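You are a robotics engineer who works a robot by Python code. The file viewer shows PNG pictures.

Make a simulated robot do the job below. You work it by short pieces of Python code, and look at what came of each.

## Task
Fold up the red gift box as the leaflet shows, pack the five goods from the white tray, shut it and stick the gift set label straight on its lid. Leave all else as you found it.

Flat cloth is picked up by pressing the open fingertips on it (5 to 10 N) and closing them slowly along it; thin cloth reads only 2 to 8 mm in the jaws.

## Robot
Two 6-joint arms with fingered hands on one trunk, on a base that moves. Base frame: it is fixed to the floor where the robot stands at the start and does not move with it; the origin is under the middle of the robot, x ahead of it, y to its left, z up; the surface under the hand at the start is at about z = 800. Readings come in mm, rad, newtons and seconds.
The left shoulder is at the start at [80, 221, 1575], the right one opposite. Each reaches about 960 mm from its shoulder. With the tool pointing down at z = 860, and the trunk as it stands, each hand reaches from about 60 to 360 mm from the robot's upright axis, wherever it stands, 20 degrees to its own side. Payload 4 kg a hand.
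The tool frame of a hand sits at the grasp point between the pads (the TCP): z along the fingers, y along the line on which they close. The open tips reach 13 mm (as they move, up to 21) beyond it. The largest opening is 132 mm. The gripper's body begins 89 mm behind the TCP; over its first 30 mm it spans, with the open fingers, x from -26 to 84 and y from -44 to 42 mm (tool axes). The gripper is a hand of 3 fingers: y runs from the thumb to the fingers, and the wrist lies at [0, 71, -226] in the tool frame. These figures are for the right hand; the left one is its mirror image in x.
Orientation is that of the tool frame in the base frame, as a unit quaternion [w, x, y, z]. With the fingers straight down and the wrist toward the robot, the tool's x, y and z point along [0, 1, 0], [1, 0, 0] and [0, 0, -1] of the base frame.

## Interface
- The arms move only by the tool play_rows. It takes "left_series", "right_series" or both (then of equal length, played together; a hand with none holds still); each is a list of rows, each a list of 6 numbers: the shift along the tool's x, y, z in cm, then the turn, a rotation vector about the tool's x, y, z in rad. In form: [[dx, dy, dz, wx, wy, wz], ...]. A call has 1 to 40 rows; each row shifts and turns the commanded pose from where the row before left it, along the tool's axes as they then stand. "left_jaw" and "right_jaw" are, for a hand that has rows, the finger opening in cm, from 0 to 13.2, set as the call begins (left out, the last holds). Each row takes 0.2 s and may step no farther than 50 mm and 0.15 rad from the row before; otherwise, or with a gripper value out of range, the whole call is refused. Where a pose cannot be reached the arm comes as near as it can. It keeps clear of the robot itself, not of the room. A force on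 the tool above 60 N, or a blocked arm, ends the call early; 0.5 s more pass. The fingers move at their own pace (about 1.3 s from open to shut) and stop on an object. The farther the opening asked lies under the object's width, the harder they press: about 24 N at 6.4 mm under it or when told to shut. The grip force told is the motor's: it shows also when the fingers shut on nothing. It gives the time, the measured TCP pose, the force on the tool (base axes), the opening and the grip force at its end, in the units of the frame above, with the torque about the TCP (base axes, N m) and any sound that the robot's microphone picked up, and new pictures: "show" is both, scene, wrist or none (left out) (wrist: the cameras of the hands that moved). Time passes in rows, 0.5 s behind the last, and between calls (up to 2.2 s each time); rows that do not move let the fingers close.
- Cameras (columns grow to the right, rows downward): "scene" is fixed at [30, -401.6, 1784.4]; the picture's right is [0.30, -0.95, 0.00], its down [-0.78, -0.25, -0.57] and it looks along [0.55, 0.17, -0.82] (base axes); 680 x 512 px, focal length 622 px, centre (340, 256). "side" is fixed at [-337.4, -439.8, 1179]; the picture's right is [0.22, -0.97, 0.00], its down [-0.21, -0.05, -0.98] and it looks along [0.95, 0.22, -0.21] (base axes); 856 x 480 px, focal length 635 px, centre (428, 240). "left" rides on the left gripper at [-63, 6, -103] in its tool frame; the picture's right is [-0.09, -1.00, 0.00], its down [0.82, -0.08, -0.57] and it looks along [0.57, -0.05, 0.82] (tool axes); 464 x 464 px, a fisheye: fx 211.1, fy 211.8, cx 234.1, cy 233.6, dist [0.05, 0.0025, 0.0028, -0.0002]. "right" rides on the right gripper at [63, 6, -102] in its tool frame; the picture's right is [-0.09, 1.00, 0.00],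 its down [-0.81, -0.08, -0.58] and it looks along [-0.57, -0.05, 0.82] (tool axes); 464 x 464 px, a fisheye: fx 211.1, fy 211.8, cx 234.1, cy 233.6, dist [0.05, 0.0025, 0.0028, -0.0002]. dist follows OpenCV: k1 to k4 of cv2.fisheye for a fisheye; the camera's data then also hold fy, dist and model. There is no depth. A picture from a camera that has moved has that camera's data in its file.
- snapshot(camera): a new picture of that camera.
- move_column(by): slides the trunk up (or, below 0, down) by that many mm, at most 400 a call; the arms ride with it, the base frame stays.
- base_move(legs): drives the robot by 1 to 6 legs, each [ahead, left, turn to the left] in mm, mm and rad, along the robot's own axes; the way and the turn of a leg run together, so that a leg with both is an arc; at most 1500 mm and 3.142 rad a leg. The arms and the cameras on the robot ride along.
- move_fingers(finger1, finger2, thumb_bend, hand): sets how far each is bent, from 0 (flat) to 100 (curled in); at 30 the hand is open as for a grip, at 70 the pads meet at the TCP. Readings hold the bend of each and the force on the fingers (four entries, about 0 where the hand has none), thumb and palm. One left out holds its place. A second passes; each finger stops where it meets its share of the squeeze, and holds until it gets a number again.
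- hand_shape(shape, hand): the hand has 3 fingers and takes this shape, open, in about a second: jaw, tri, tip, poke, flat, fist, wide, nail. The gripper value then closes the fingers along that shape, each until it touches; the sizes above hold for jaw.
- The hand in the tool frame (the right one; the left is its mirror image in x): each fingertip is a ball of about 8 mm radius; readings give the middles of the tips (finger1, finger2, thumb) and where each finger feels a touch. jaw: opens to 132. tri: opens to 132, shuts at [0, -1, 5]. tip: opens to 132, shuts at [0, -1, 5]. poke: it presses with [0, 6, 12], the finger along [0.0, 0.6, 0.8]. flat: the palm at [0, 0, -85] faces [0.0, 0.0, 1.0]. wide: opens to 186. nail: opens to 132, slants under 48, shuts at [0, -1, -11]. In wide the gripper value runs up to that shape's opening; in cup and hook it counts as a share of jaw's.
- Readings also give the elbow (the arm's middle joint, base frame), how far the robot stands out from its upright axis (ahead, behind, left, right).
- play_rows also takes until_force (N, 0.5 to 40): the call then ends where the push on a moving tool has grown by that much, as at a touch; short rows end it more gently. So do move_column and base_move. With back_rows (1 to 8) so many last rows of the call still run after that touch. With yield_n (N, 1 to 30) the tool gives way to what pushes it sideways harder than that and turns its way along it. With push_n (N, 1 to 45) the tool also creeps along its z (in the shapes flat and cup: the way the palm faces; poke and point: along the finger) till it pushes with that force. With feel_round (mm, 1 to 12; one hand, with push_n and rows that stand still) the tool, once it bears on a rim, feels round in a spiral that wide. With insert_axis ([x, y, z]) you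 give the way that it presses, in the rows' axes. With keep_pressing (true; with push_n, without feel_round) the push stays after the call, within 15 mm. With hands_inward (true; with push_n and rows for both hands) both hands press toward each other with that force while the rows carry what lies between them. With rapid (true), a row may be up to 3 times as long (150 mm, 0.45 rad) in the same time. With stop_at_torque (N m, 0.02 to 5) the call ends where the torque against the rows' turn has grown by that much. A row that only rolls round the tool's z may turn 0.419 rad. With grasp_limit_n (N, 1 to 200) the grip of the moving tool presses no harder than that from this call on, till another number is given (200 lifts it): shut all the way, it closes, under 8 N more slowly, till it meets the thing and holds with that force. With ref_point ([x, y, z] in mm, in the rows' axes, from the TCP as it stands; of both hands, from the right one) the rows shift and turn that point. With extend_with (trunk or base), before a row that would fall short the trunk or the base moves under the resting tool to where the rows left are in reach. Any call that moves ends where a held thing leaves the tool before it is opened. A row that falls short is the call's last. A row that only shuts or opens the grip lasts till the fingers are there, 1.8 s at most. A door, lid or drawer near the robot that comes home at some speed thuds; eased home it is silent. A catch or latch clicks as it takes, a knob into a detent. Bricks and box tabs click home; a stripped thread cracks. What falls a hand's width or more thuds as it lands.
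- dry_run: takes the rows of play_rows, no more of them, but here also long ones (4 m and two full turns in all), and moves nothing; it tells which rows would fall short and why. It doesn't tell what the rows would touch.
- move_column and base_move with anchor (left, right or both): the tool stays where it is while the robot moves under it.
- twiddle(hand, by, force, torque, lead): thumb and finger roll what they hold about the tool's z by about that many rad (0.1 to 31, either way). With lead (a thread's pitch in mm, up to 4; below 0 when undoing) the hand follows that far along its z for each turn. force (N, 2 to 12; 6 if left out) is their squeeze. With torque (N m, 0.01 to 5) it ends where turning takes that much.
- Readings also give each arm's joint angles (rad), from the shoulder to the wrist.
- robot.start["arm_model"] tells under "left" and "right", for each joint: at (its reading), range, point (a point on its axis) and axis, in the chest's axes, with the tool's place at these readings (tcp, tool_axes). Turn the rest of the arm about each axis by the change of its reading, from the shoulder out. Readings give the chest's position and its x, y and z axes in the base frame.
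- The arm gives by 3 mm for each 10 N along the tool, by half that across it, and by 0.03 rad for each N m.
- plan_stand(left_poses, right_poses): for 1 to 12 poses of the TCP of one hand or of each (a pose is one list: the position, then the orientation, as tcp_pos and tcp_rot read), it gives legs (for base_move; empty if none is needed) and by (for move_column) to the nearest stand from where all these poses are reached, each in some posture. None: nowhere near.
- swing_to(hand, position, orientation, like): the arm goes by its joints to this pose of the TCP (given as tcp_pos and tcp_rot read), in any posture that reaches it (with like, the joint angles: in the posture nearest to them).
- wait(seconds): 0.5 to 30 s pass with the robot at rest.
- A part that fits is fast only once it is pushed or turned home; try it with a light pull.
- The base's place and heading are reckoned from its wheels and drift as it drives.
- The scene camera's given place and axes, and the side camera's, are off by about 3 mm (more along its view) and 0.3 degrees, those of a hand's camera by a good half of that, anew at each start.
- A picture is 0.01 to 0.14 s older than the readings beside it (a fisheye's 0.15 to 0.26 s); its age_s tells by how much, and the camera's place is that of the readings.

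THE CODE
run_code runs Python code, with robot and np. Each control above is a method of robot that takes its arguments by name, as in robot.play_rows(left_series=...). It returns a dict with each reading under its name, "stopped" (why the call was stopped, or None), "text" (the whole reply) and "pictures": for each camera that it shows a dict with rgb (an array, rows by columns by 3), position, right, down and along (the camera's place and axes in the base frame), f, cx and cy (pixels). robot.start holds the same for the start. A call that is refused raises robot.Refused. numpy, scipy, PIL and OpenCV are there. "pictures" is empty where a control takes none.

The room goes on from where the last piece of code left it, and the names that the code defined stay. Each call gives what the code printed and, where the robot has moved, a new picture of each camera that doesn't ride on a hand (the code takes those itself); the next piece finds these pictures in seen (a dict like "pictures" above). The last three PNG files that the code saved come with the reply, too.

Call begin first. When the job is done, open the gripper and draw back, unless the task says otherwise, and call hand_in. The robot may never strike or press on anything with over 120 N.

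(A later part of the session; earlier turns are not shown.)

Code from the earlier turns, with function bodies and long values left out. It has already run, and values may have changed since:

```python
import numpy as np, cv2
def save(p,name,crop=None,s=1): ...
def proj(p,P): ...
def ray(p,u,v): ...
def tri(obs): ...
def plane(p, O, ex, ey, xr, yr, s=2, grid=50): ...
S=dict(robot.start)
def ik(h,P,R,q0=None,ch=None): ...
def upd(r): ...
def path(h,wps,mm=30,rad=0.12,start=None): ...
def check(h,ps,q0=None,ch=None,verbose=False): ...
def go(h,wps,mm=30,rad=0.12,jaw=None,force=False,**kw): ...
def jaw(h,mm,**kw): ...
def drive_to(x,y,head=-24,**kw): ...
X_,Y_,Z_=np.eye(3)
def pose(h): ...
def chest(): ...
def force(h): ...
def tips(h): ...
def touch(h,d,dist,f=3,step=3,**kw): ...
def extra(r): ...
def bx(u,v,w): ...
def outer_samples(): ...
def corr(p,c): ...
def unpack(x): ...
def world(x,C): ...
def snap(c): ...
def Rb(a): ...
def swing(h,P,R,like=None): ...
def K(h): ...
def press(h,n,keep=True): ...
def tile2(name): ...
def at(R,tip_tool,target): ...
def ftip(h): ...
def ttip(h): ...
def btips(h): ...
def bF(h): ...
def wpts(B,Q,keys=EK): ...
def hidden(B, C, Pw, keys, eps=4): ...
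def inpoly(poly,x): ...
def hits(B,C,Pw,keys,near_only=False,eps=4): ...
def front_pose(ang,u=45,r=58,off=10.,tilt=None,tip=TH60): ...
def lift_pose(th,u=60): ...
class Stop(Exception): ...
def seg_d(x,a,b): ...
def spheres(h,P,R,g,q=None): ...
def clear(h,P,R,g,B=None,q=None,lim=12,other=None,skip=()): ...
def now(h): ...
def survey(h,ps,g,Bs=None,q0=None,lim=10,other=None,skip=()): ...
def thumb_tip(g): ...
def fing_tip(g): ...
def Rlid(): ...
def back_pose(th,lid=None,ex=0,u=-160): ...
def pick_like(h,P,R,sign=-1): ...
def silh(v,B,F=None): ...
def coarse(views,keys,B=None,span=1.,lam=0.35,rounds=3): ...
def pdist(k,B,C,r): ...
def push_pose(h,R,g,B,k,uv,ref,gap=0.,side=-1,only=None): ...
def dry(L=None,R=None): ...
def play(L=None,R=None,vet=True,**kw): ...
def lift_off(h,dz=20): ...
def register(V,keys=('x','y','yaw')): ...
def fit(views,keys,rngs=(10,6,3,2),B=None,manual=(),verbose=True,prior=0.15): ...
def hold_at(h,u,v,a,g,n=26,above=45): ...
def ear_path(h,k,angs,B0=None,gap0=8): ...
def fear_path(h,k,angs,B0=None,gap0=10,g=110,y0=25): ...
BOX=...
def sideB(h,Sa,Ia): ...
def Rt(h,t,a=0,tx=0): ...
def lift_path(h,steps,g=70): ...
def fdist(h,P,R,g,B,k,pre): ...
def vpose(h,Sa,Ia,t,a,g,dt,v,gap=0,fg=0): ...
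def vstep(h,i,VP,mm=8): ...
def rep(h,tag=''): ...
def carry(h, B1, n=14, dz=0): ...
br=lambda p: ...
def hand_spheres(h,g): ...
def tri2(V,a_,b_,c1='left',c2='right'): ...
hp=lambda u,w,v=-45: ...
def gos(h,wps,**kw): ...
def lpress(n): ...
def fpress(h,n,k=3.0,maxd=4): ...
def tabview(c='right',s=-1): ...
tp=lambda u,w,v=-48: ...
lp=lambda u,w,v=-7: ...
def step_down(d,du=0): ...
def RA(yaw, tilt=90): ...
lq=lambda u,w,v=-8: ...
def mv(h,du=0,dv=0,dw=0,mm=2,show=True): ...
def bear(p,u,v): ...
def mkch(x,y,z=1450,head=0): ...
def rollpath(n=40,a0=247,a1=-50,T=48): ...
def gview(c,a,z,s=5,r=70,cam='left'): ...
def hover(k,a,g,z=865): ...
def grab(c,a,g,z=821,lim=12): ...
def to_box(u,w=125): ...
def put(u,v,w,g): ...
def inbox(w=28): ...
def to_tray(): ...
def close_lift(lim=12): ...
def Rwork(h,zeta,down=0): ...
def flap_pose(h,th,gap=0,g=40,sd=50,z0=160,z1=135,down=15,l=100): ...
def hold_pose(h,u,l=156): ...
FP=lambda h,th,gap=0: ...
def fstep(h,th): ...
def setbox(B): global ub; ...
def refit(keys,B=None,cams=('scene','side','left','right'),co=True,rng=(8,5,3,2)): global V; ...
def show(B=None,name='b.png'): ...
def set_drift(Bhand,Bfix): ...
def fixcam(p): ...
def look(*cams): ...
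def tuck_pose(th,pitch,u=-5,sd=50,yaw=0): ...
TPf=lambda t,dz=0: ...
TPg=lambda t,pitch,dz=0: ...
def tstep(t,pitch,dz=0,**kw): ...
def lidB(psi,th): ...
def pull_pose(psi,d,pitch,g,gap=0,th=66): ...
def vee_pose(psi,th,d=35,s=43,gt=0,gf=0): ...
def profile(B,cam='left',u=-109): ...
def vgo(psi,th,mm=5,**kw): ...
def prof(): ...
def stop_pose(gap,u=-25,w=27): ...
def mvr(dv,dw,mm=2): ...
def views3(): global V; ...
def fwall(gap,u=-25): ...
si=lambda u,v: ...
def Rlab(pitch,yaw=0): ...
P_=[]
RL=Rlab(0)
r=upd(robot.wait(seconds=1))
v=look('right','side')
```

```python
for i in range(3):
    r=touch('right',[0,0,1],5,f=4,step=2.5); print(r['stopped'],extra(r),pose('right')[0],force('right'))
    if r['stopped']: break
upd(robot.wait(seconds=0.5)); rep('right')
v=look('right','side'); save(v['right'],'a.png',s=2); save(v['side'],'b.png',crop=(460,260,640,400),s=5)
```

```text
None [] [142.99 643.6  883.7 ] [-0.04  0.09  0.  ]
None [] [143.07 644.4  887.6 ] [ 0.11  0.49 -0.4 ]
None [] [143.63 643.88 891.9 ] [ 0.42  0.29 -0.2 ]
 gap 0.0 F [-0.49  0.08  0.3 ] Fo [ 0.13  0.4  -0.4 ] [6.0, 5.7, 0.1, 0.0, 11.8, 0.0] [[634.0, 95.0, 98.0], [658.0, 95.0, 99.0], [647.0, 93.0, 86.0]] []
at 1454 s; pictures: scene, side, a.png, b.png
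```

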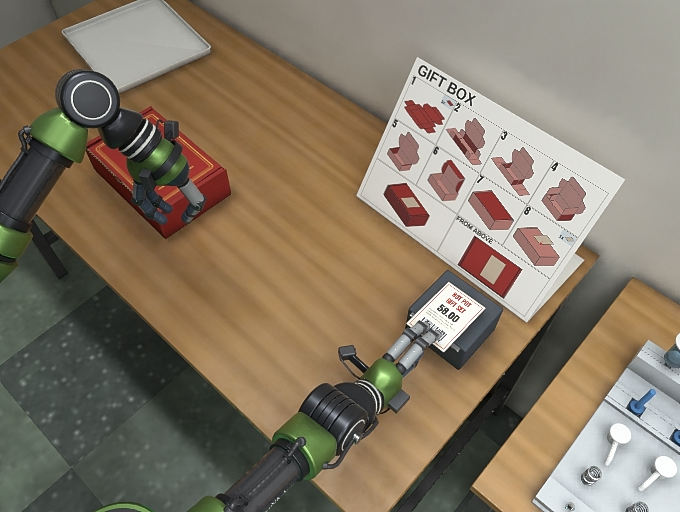

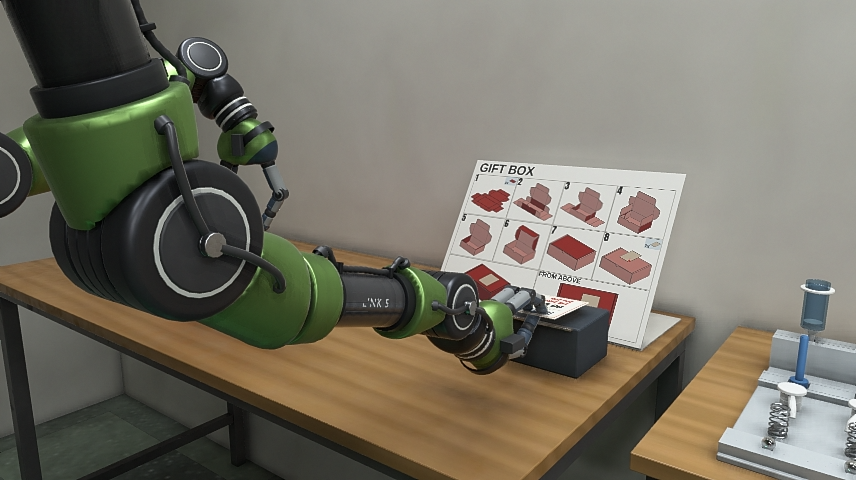

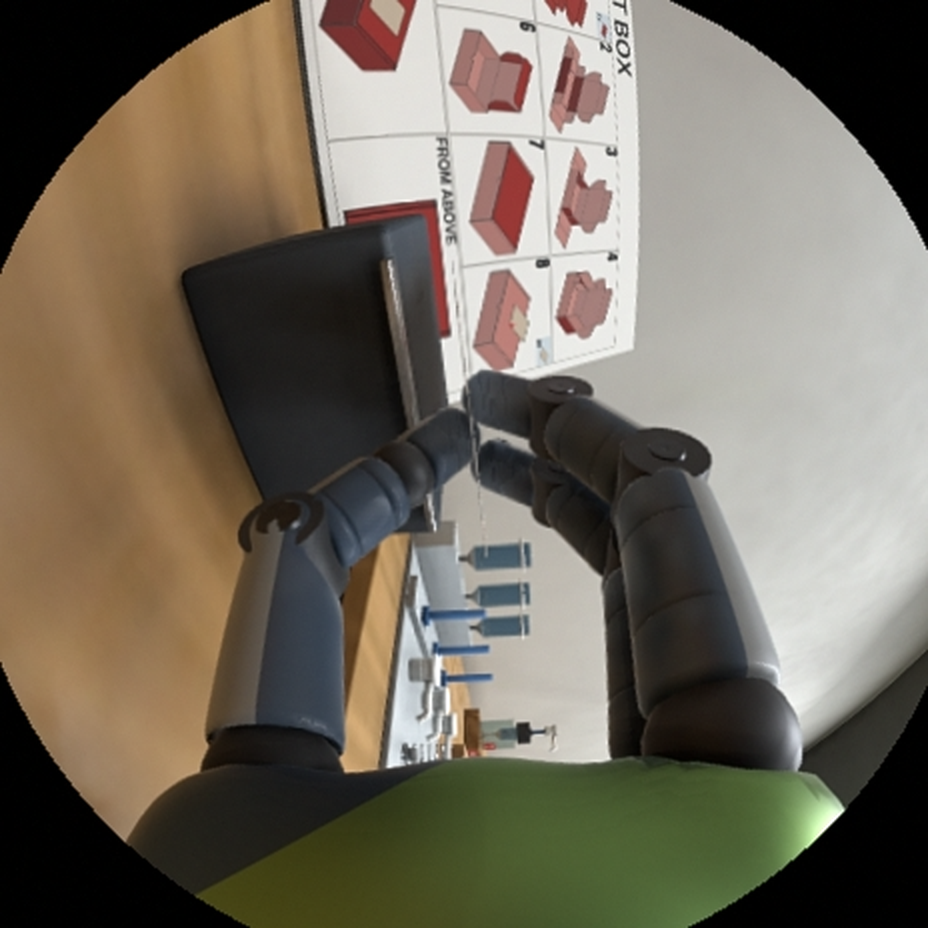

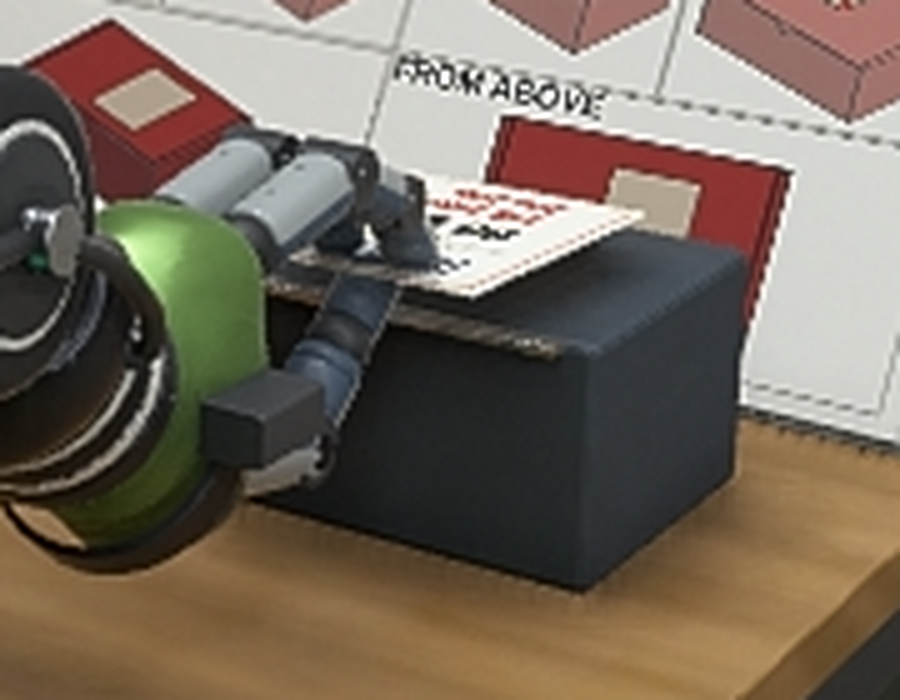

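```python
gos('right',[(np.array([142.3,635,930.]),RL)],mm=8)
gos('right',[(np.array([120,590,985.]),Rlab(15))],mm=12,rad=0.05)
upd(robot.wait(seconds=1)); rep('right')
v=look(); save(v['right'],'a.png',s=2); save(v['side'],'b.png',crop=(440,160,640,360),s=4.5); save(v['scene'],'c.png',crop=(340,220,520,400),s=5)
```

```text
gap 0.0 F [-0.76 -0.06 -0.9 ] Fo [-0.37  0.71 -1.3 ] [6.3, 5.5, 0.1, 0.0, 11.8, 0.0] [[615.0, 40.0, 190.0], [638.0, 41.0, 191.0], [627.0, 36.0, 178.0]] []
at 1458 s; pictures: scene, side, a.png, b.png, c.png
```

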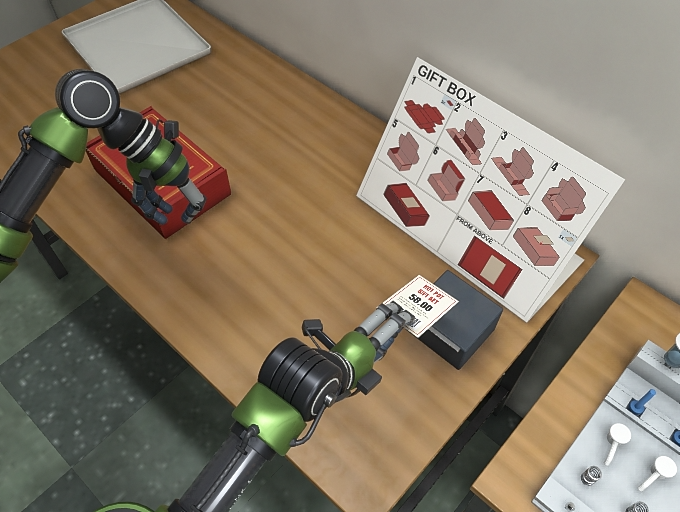

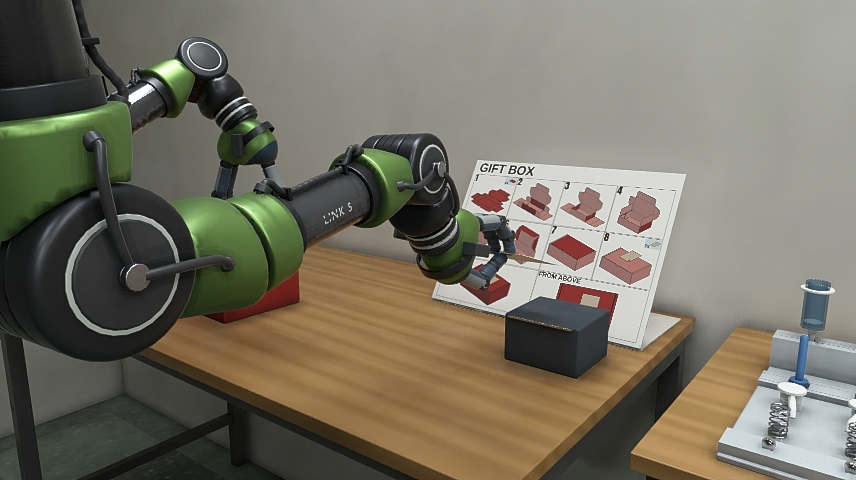

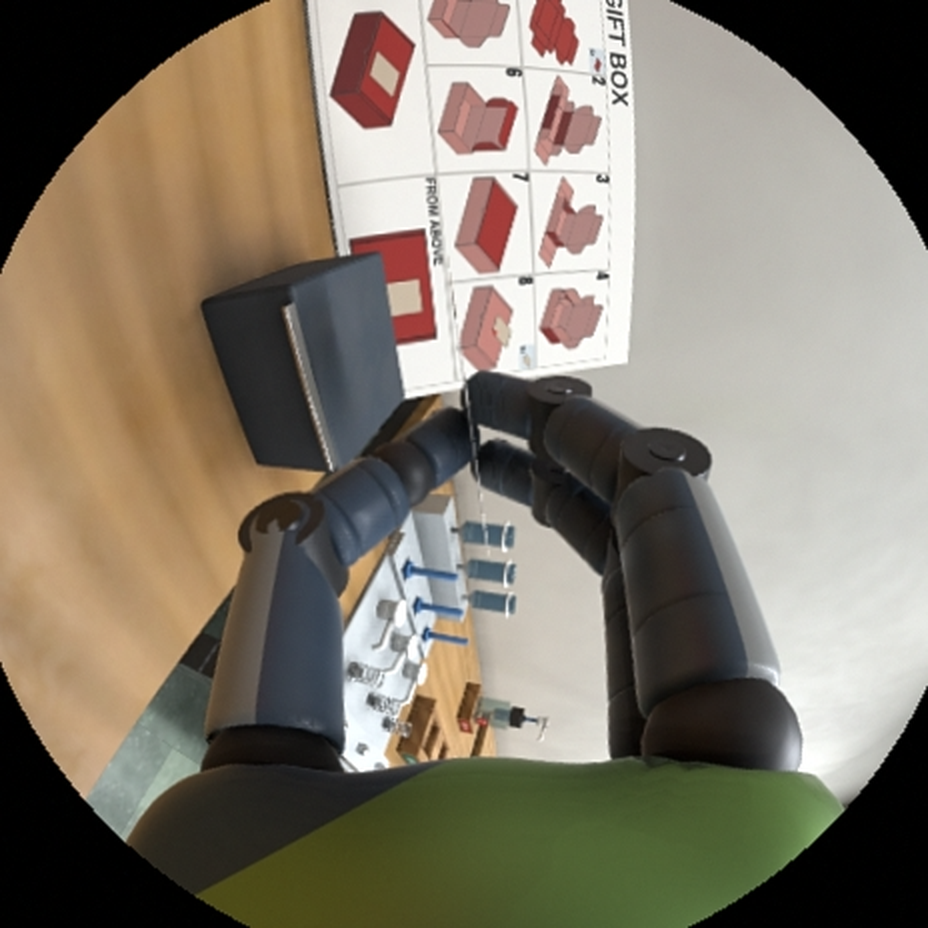

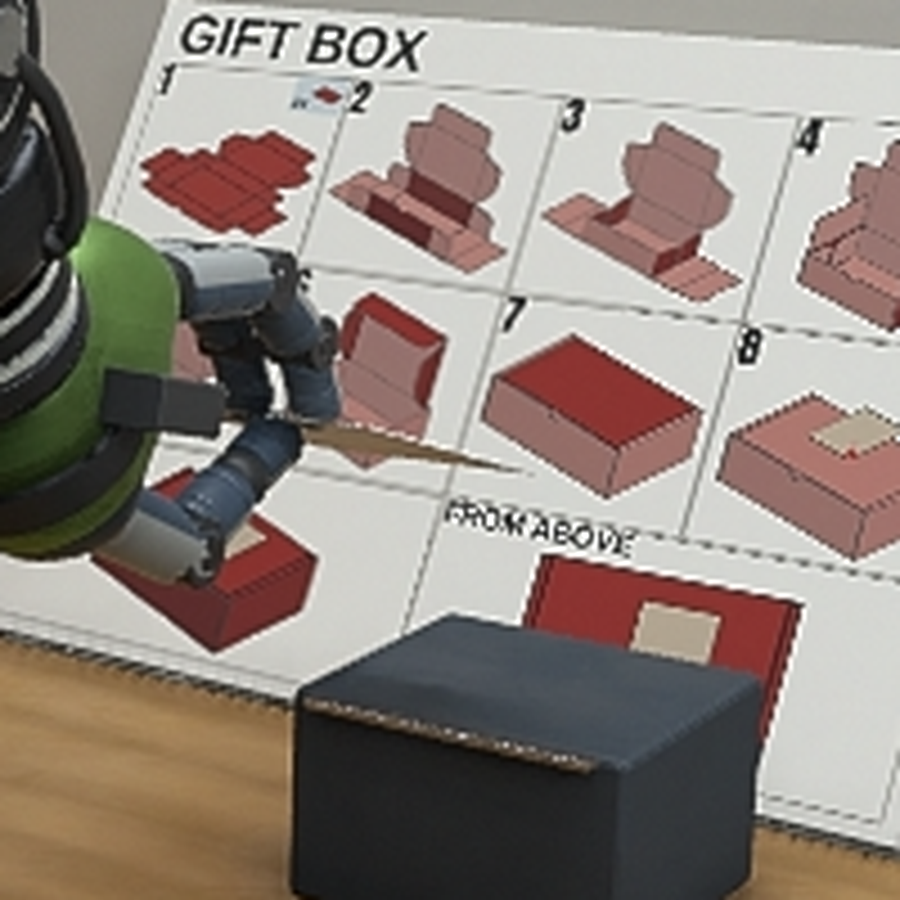

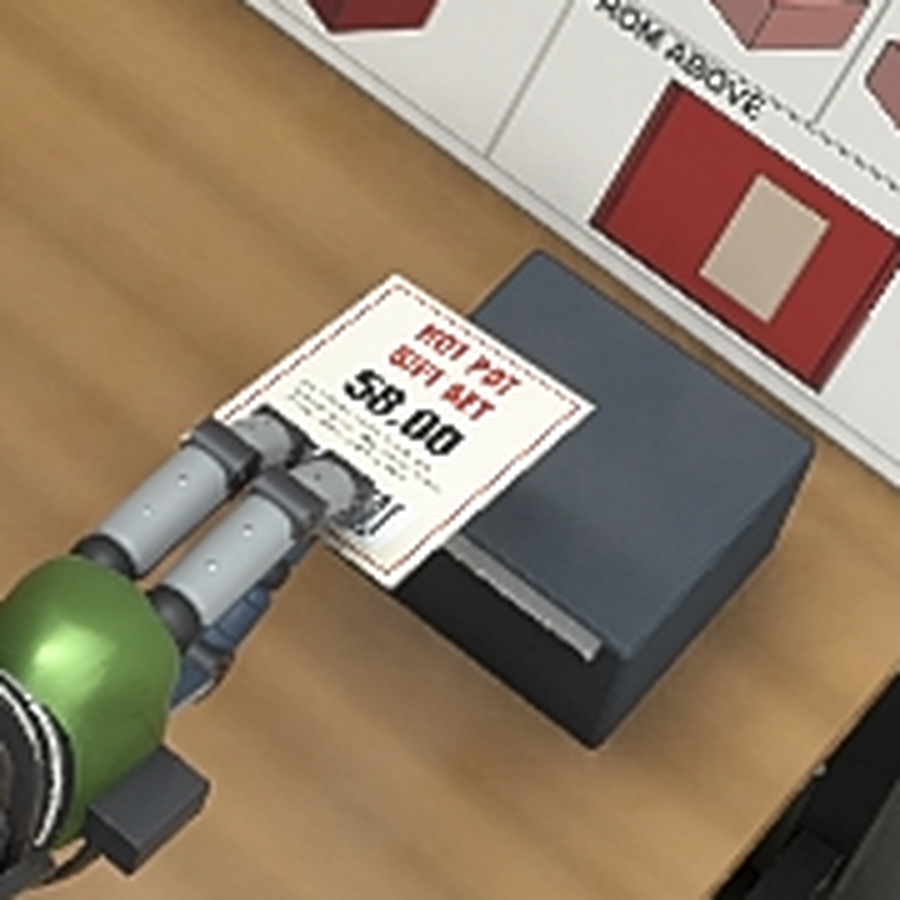

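```python
P,R=pose('right'); sc=v['scene']; sd=v['side']
for nm,t in [('tcp',[0,0,0]),('cam',[63,6,-102]),('anti',[-63,6,-102])]:
    print(nm,proj(sc,P+R@np.array(t,float)).round(1),proj(sd,P+R@np.array(t,float)).round(1))
print(tri([(sc,370,383),(sd,475,250)]), R.T@(tri([(sc,370,383),(sd,475,250)])[0]-P))
print(R.T@(tri([(sc,313,326),(sd,400,232)])[0]-P))
al=np.radians(3)
ez=R@np.array([0,-np.sin(al),np.cos(al)]); exx=-R[:,0]
O=P+R@np.array([0,0,3.])
save(plane(sc,O,exx,ez,(-60,60),(-30,120),s=6,grid=10),'a.png')
print(tips('right'),[proj(sc,t).round(1) for t in tips('right')])
```

```text
tcp [398.8 319.9] [498.9 253.9]
cam [321.3 327.1] [415.5 236. ]
anti [391.1 384.5] [502.8 249.8]
(array([ 159.85,  474.8 , 1017.11]), [array([-1.4, -0.2]), array([1.6, 0.1])]) [ -39.57    1.11 -119.34]
[  73.88    8.25 -113.84]
[[108.4  595.55 989.95]
 [132.   595.19 990.8 ]
 [120.62 590.43 978.49]] [array([395.4, 311. ]), array([407.9, 320.5]), array([399., 322.])]
at 1458 s; pictures: a.png
```

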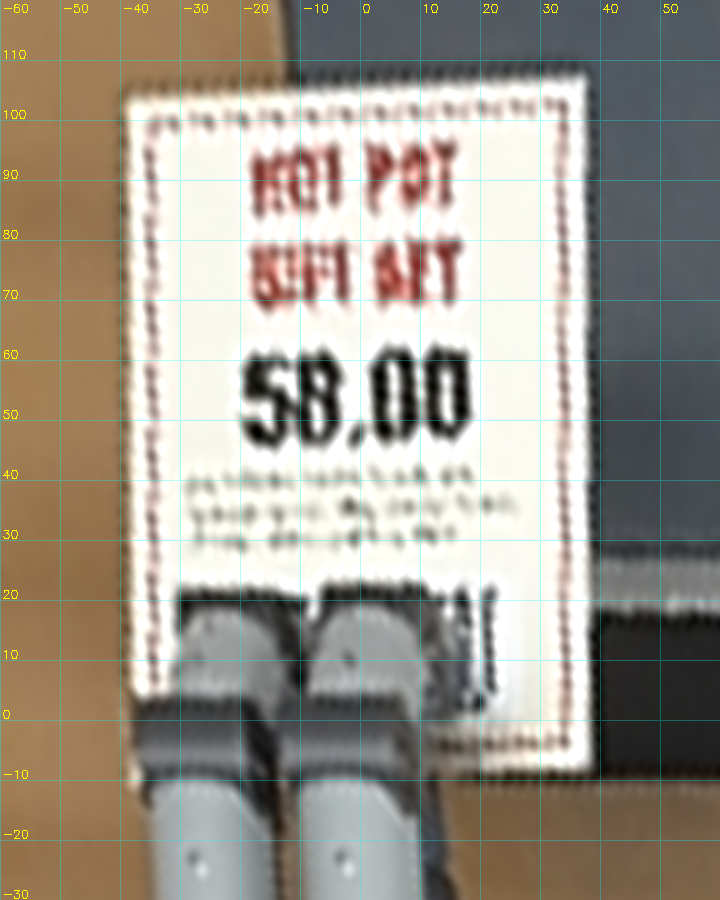

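```python
yw=-3
Rk=[(bx(18.6,-38,150),Rlab(21,yw)),(bx(18.6,-38,119),Rlab(21,yw)),(bx(18.6,-45,97),Rlab(42,yw)),(bx(18.6,-130,110),Rlab(42,yw))]
for bxy in [(-560,20),(-580,40),(-600,60),(-620,40),(-560,80),(-600,100),(-520,60)]:
    ch=mkch(bxy[0],bxy[1],1460)
    q=np.array(S['right_joint angles']); o=[]
    for P,R in Rk:
        q,e,mg=ik('right',P,R,q,ch); o.append((round(e),round(mg,2)))
    qr=q.round(1)
    oo=[]
    for a in (180,195,210):
        q=np.array(S['left_joint angles']); m=[]
        for P in [bx(18.6,44,150),bx(18.6,44,85),bx(50,50,85),bx(-15,-55,85),bx(50,-55,85)]:
            q,e,mg=ik('left',P,Rb(a),q,ch); m.append((e,mg))
        m=np.array(m); oo.append((a,round(m[:,0].max()),round(m[:,1].min(),2)))
    print(bxy,o,qr,oo,q.round(1))
print(chest()[0])
```

```text
(-560, 20) [(0, np.float64(0.68)), (0, np.float64(0.77)), (0, np.float64(0.4)), (0, np.float64(0.36))] [-0.6 -0.2  0.   2.  -0.1 -1.6  0.6] [(180, 0, np.float64(0.46)), (195, 0, np.float64(0.61)), (210, 0, np.float64(0.48))] [-0.6  0.3  0.   1.4  0.4 -1.1  2.5]
(-580, 40) [(0, np.float64(0.62)), (0, np.float64(0.71)), (0, np.float64(0.4)), (0, np.float64(0.38))] [-0.6 -0.3  0.   2.  -0.1 -1.6  0.6] [(180, 0, np.float64(0.55)), (195, 0, np.float64(0.67)), (210, 0, np.float64(0.42))] [-0.6  0.3  0.   1.4  0.4 -1.1  2.6]
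(-600, 60) [(0, np.float64(0.56)), (0, np.float64(0.65)), (0, np.float64(0.41)), (0, np.float64(0.4))] [-0.5 -0.4  0.   2.1 -0.1 -1.6  0.6] [(180, 0, np.float64(0.57)), (195, 0, np.float64(0.66)), (210, 0, np.float64(0.36))] [-0.7  0.3  0.   1.4  0.3 -1.1  2.6]
(-620, 40) [(0, np.float64(0.58)), (0, np.float64(0.67)), (0, np.float64(0.41)), (0, np.float64(0.4))] [-0.4 -0.3  0.   2.1 -0.1 -1.6  0.5] [(180, 0, np.float64(0.34)), (195, 0, np.float64(0.51)), (210, 0, np.float64(0.36))] [-0.7  0.3  0.   1.3  0.3 -1.   2.6]
(-560, 80) [(0, np.float64(0.57)), (0, np.float64(0.66)), (0, np.float64(0.4)), (0, np.float64(0.38))] [-0.7 -0.4  0.   2.1 -0.1 -1.6  0.8] [(180, 0, np.float64(0.49)), (195, 0, np.float64(0.63)), (210, 0, np.float64(0.39))] [-0.6  0.1  0.   1.6  0.3 -1.1  2.6]
(-600, 100) [(0, np.float64(0.49)), (0, np.float64(0.58)), (0, np.float64(0.42)), (0, np.float64(0.4))] [-0.6 -0.5  0.   2.2 -0.1 -1.6  0.7] [(180, 0, np.float64(0.54)), (195, 0, np.float64(0.59)), (210, 0, np.float64(0.28))] [-0.7  0.2  0.   1.6  0.3 -1.1  2.7]
(-520, 60) [(0, np.float64(0.66)), (0, np.float64(0.75)), (0, np.float64(0.39)), (0, np.float64(0.35))] [-0.8 -0.2  0.   2.  -0.1 -1.7  0.8] [(180, 0, np.float64(0.45)), (195, 0, np.float64(0.58)), (210, 0, np.float64(0.49))] [-0.5  0.1  0.   1.6  0.4 -1.2  2.5]
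[ -64.52  -72.18 1460.6 ]
at 1458 s; pictures: none, as the robot has not moved
```

```python
drive_to(-570,15)
upd(robot.wait(seconds=1)); rep('right'); print(pose('right')[0],pose('left')[0])
v=look(); save(v['right'],'a.png',s=2); save(v['left'],'b.png',s=2)
```

```text
None [] [249.2, 511.0, -0.426] [-568.18   19.81    0.  ]
 gap 0.0 F [ 0.27  0.14 -0.6 ] Fo [0.17 0.32 0.1 ] [6.2, 5.9, 0.0, 0.0, 12.1, 0.0] [[104.0, 104.0, 190.0], [127.0, 105.0, 190.0], [116.0, 100.0, 179.0]] []
[-385.96  685.92  985.4 ] [-770.49  583.13 1002.3 ]
at 1463 s; pictures: scene, side, a.png, b.png
```

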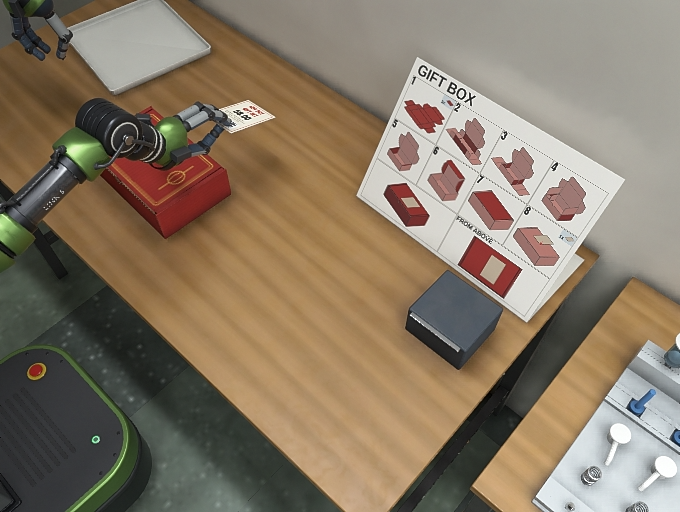

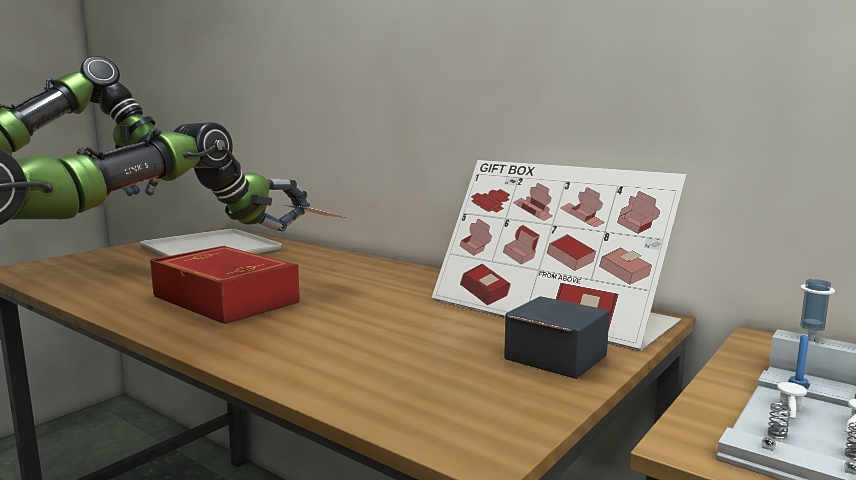

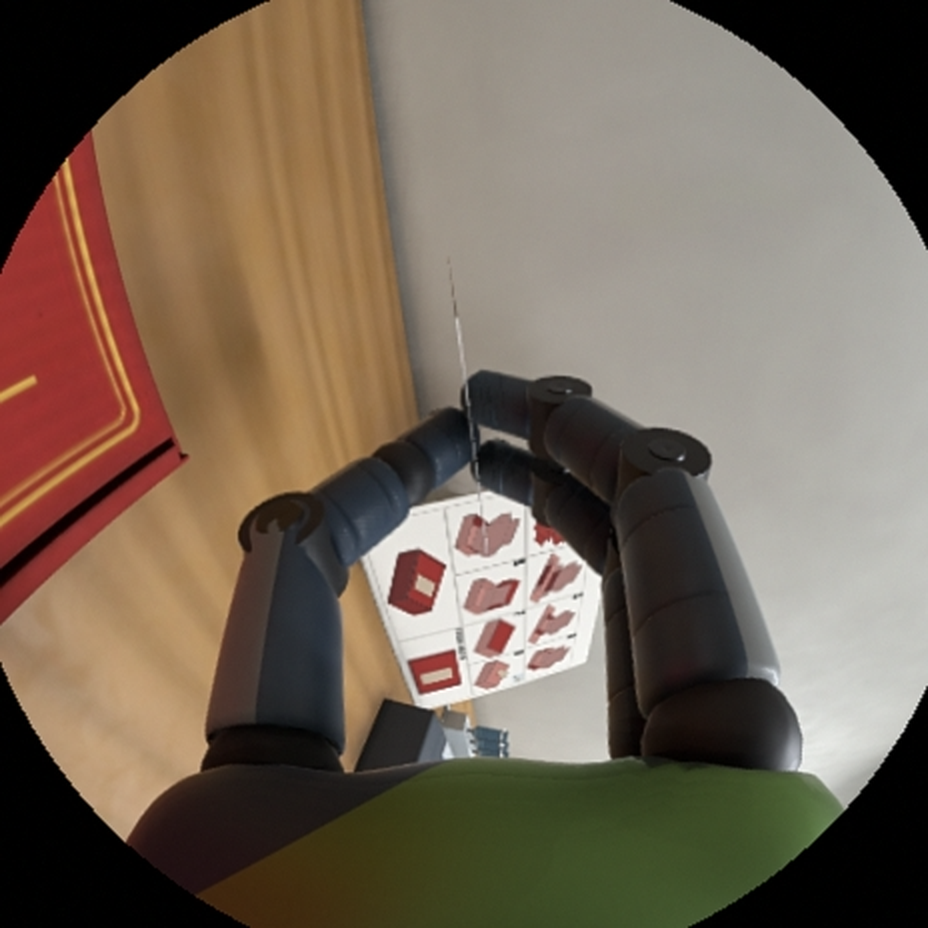

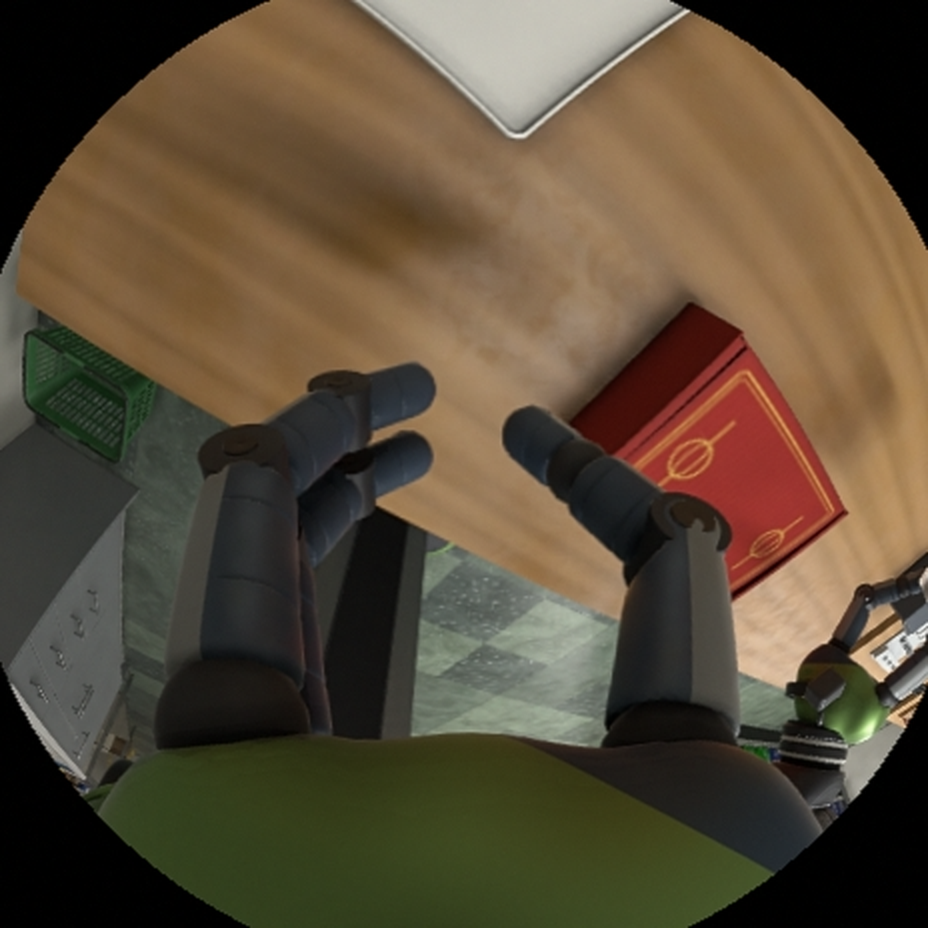

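```python
Rw=[(bx(90,-60,185),Rlab(18,-2)),(bx(40,-130,170),Rlab(21,-3))]
ps=path('right',Rw,mm=20,rad=0.05); print(check('right',ps),dry(R=ps)['text'][:200])
survey('right',ps[::3]+ps[-1:],0,lim=40,other=now('left'))
qR=check('right',ps)['q']; oth=spheres('right',*ps[-1],0,qR)
pl=path('left',[(bx(-60,30,175),Rb(195))]); print(check('left',pl),dry(L=pl)['text'][:200])
survey('left',pl,0,lim=60,other=oth)
```

```text
{'err': np.float64(0.0), 'margin': np.float64(0.42), 'jump': np.float64(0.07), 'q': array([-0.65, -0.42,  0.  ,  2.14, -0.33, -1.33,  0.72])} every row is in reach
right fingertips at the last pose, as now bent (base frame): [[626.0, 256.0, 974.0], [615.0, 234.0, 974.0], [616.0, 247.0, 963.0]]
0 [114.  82. 186.] e0 m0.79 [-0.1 -0.   1.8 -0.1 -1.2  0.1] {}
1 [105.  29. 186.] e0 m0.65 [-0.2 -0.1  1.9 -0.1 -1.2  0.2] {}
2 [ 96. -24. 185.] e0 m0.53 [-0.2 -0.3  2.  -0.2 -1.2  0.3] {}
3 [ 80. -74. 182.] e0 m0.45 [-0.4 -0.4  2.1 -0.2 -1.2  0.4] {}
4 [  50. -116.  173.] e0 m0.43 [-0.6 -0.4  2.1 -0.3 -1.3  0.6] {}
5 [  40. -130.  170.] e0 m0.42 [-0.7 -0.4  2.1 -0.3 -1.3  0.7] {}
{'err': np.float64(0.0), 'margin': np.float64(0.35), 'jump': np.float64(0.07), 'q': array([-0.29,  0.46,  0.  ,  1.4 ,  0.6 , -1.49,  2.13])} every row is in reach
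left fingertips at the last pose, as now bent (base frame): [[819.0, 276.0, 970.0], [796.0, 281.0, 970.0], [800.0, 242.0, 971.0]]
0 [-236.  -21.  198.] e0 m0.35 [ 0.   0.3  1.8  0.6 -1.7  2.2] {}
1 [-211.  -13.  195.] e0 m0.37 [-0.   0.3  1.7  0.6 -1.6  2.2] {}
2 [-186.   -6.  192.] e0 m0.39 [-0.1  0.3  1.7  0.6 -1.6  2.2] {}
3 [-160.    1.  188.] e0 m0.42 [-0.1  0.3  1.6  0.6 -1.6  2.2] {}
4 [-135.    8.  185.] e0 m0.44 [-0.2  0.3  1.6  0.6 -1.6  2.2] {}
5 [-110.   16.  182.] e0 m0.46 [-0.2  0.4  1.5  0.6 -1.5  2.2] {}
6 [-85.  23. 178.] e0 m0.49 [-0.3  0.4  1.5  0.6 -1.5  2.1] {}
7 [-60.  30. 175.] e0 m0.51 [-0.3  0.5  1.4  0.6 -1.5  2.1] {}
at 1463 s; pictures: scene, side
```

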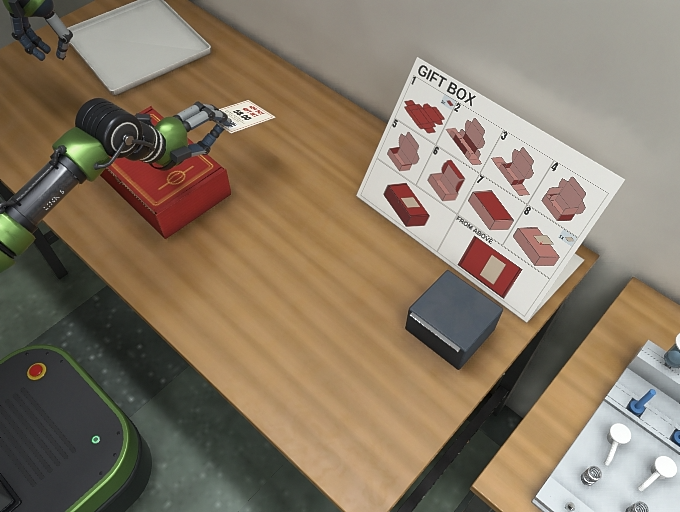

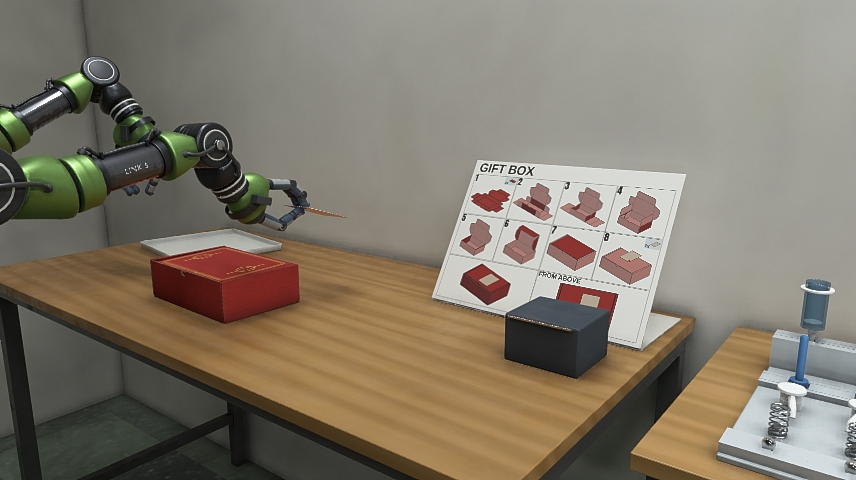

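```python
gos('right',Rw,mm=20,rad=0.05)
go('left',[(bx(-55,-15,185),Rb(190))],jaw=0)
upd(robot.wait(seconds=1)); rep('right'); rep('left')
v=look()
def lidview(p,w=77,s=4,grid=20,xr=(-140,140),yr=(-100,100)):
    O=bx(0,0,w); return plane(p,O,bx(1,0,w)-O,bx(0,1,w)-O,xr,yr,s=s,grid=grid)
save(lidview(v['left']),'a.png'); save(lidview(v['right']),'b.png'); save(lidview(v['scene']),'c.png')
```

```text
gap 0.0 F [0.67 0.24 0.2 ] Fo [ 0.45 -0.22 -0.2 ] [6.2, 5.7, 0.0, 0.0, 12.1, 0.0] [[28.0, -124.0, 175.0], [51.0, -125.0, 175.0], [40.0, -130.0, 165.0]] []
 gap 0.1 F [ 0.45 -0.22 -0.2 ] Fo [0.67 0.24 0.2 ] [0.0, 0.0, 0.0, 0.0, 0.0, 0.0] [[-57.0, -2.0, 182.0], [-53.0, -26.0, 182.0], [-53.0, -14.0, 183.0]] []
at 1469 s; pictures: scene, side, a.png, b.png, c.png
```

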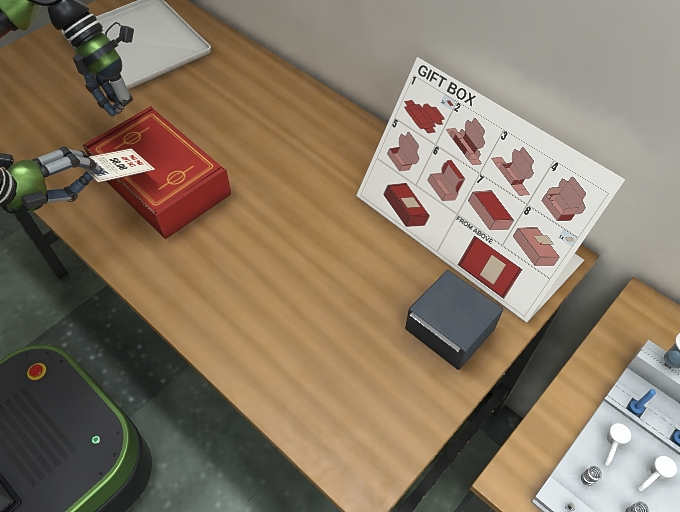

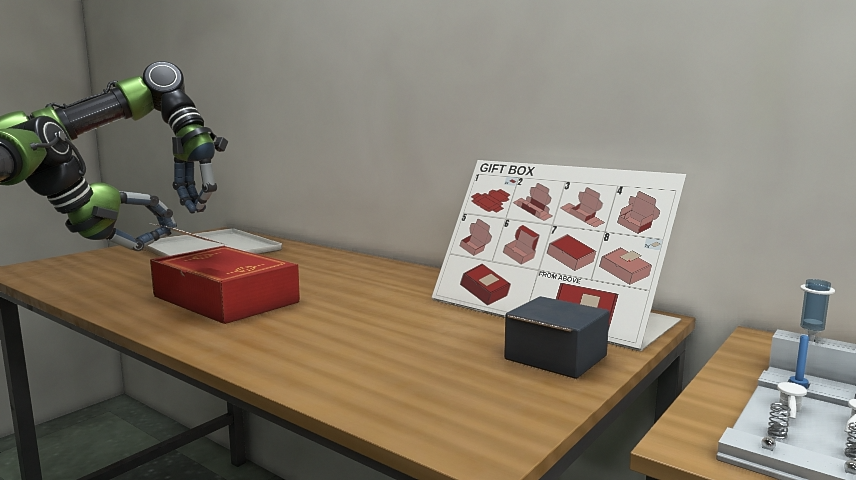

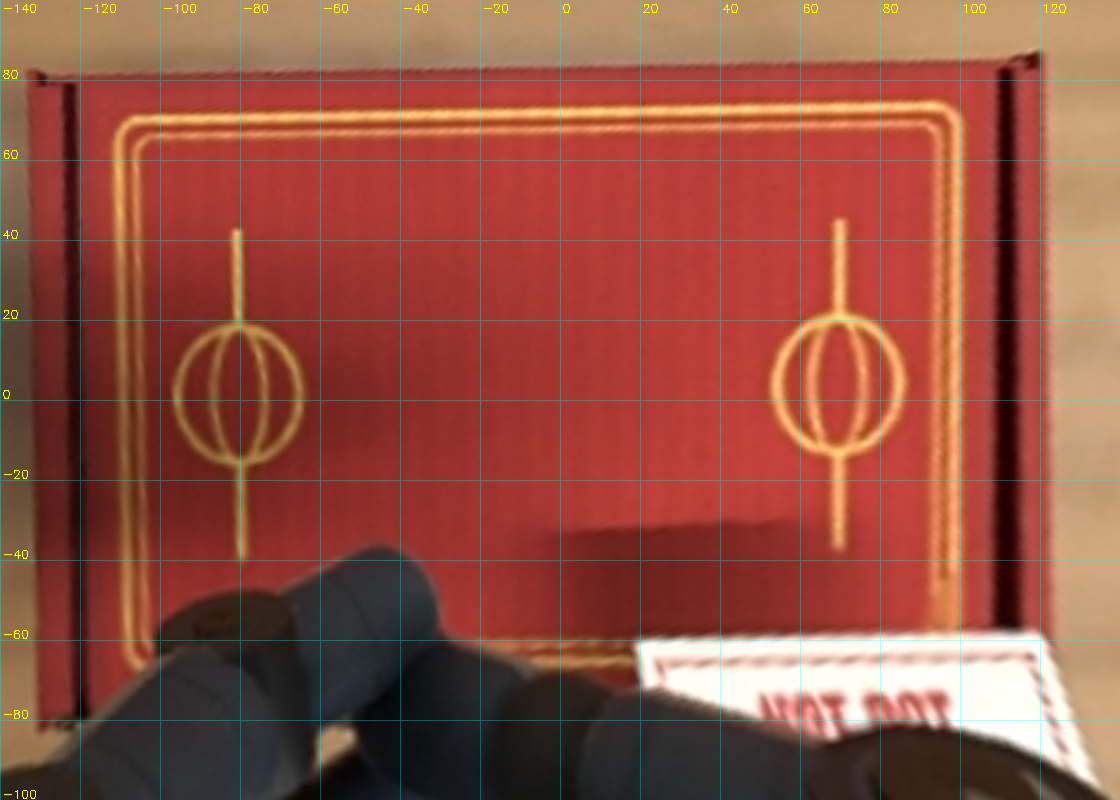

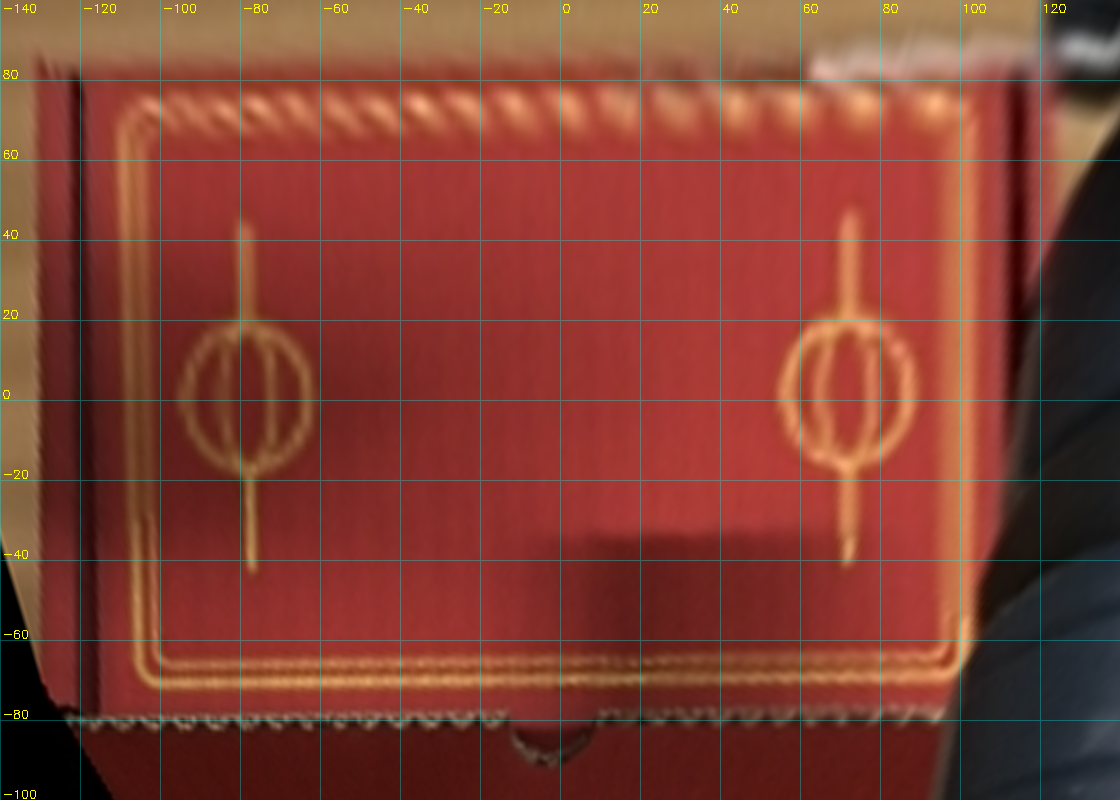

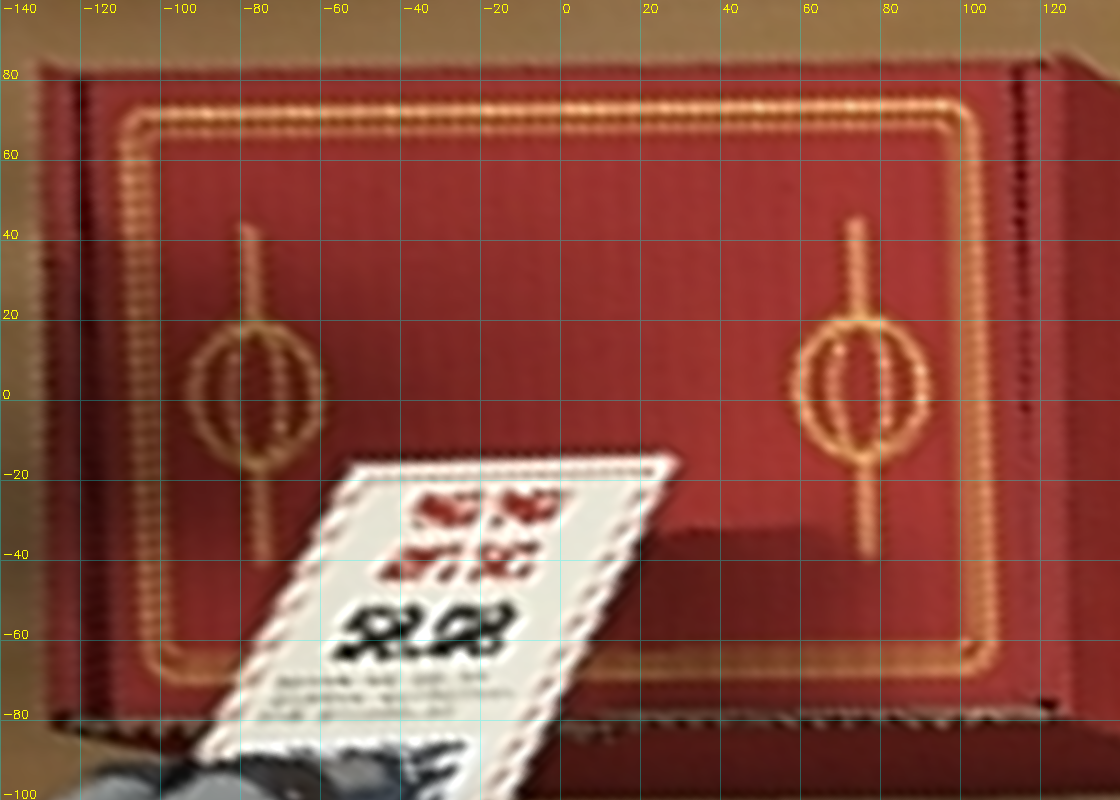

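```python
c=bx(-3.2,1.8,0); B2=dict(BOX); B2.update(x=c[0],y=c[1],yaw=-2.9); setbox(B2); print(BOX['x'],BOX['y'],BOX['yaw'])
save(v['right'],'a.png',crop=(190,110,290,300),s=5)
save(v['left'],'b.png',s=2)
P,R=pose('right'); rt=v['right']
d1=ray(rt,224.5,129.5); d2=ray(rt,244,280); n=np.cross(d1,d2); n/=np.linalg.norm(n); n*=np.sign(n[2])
nt=R.T@n; print('normal in tool',nt.round(4),'offset at tcp',n@(rt['position']-P), 'cam',R.T@(rt['position']-P))
ez=R[:,2]-n*(n@R[:,2]); ez/=np.linalg.norm(ez); exx=np.cross(ez,n)
O=P+n*(n@(rt['position']-P))
a=plane(v['scene'],O,exx,ez,(-50,50),(-20,120),s=6,grid=10); b=plane(v['left'],O,exx,ez,(-50,50),(-20,120),s=6,grid=10)
save(np.hstack([a,b]),'c.png')
```

```text
-510.8327792060459 596.2995636678833 -2.9
normal in tool [0.03 1.   0.06] offset at tcp 2.2929604137800004 cam [  63.54    7.06 -101.54]
at 1469 s; pictures: a.png, b.png, c.png
```

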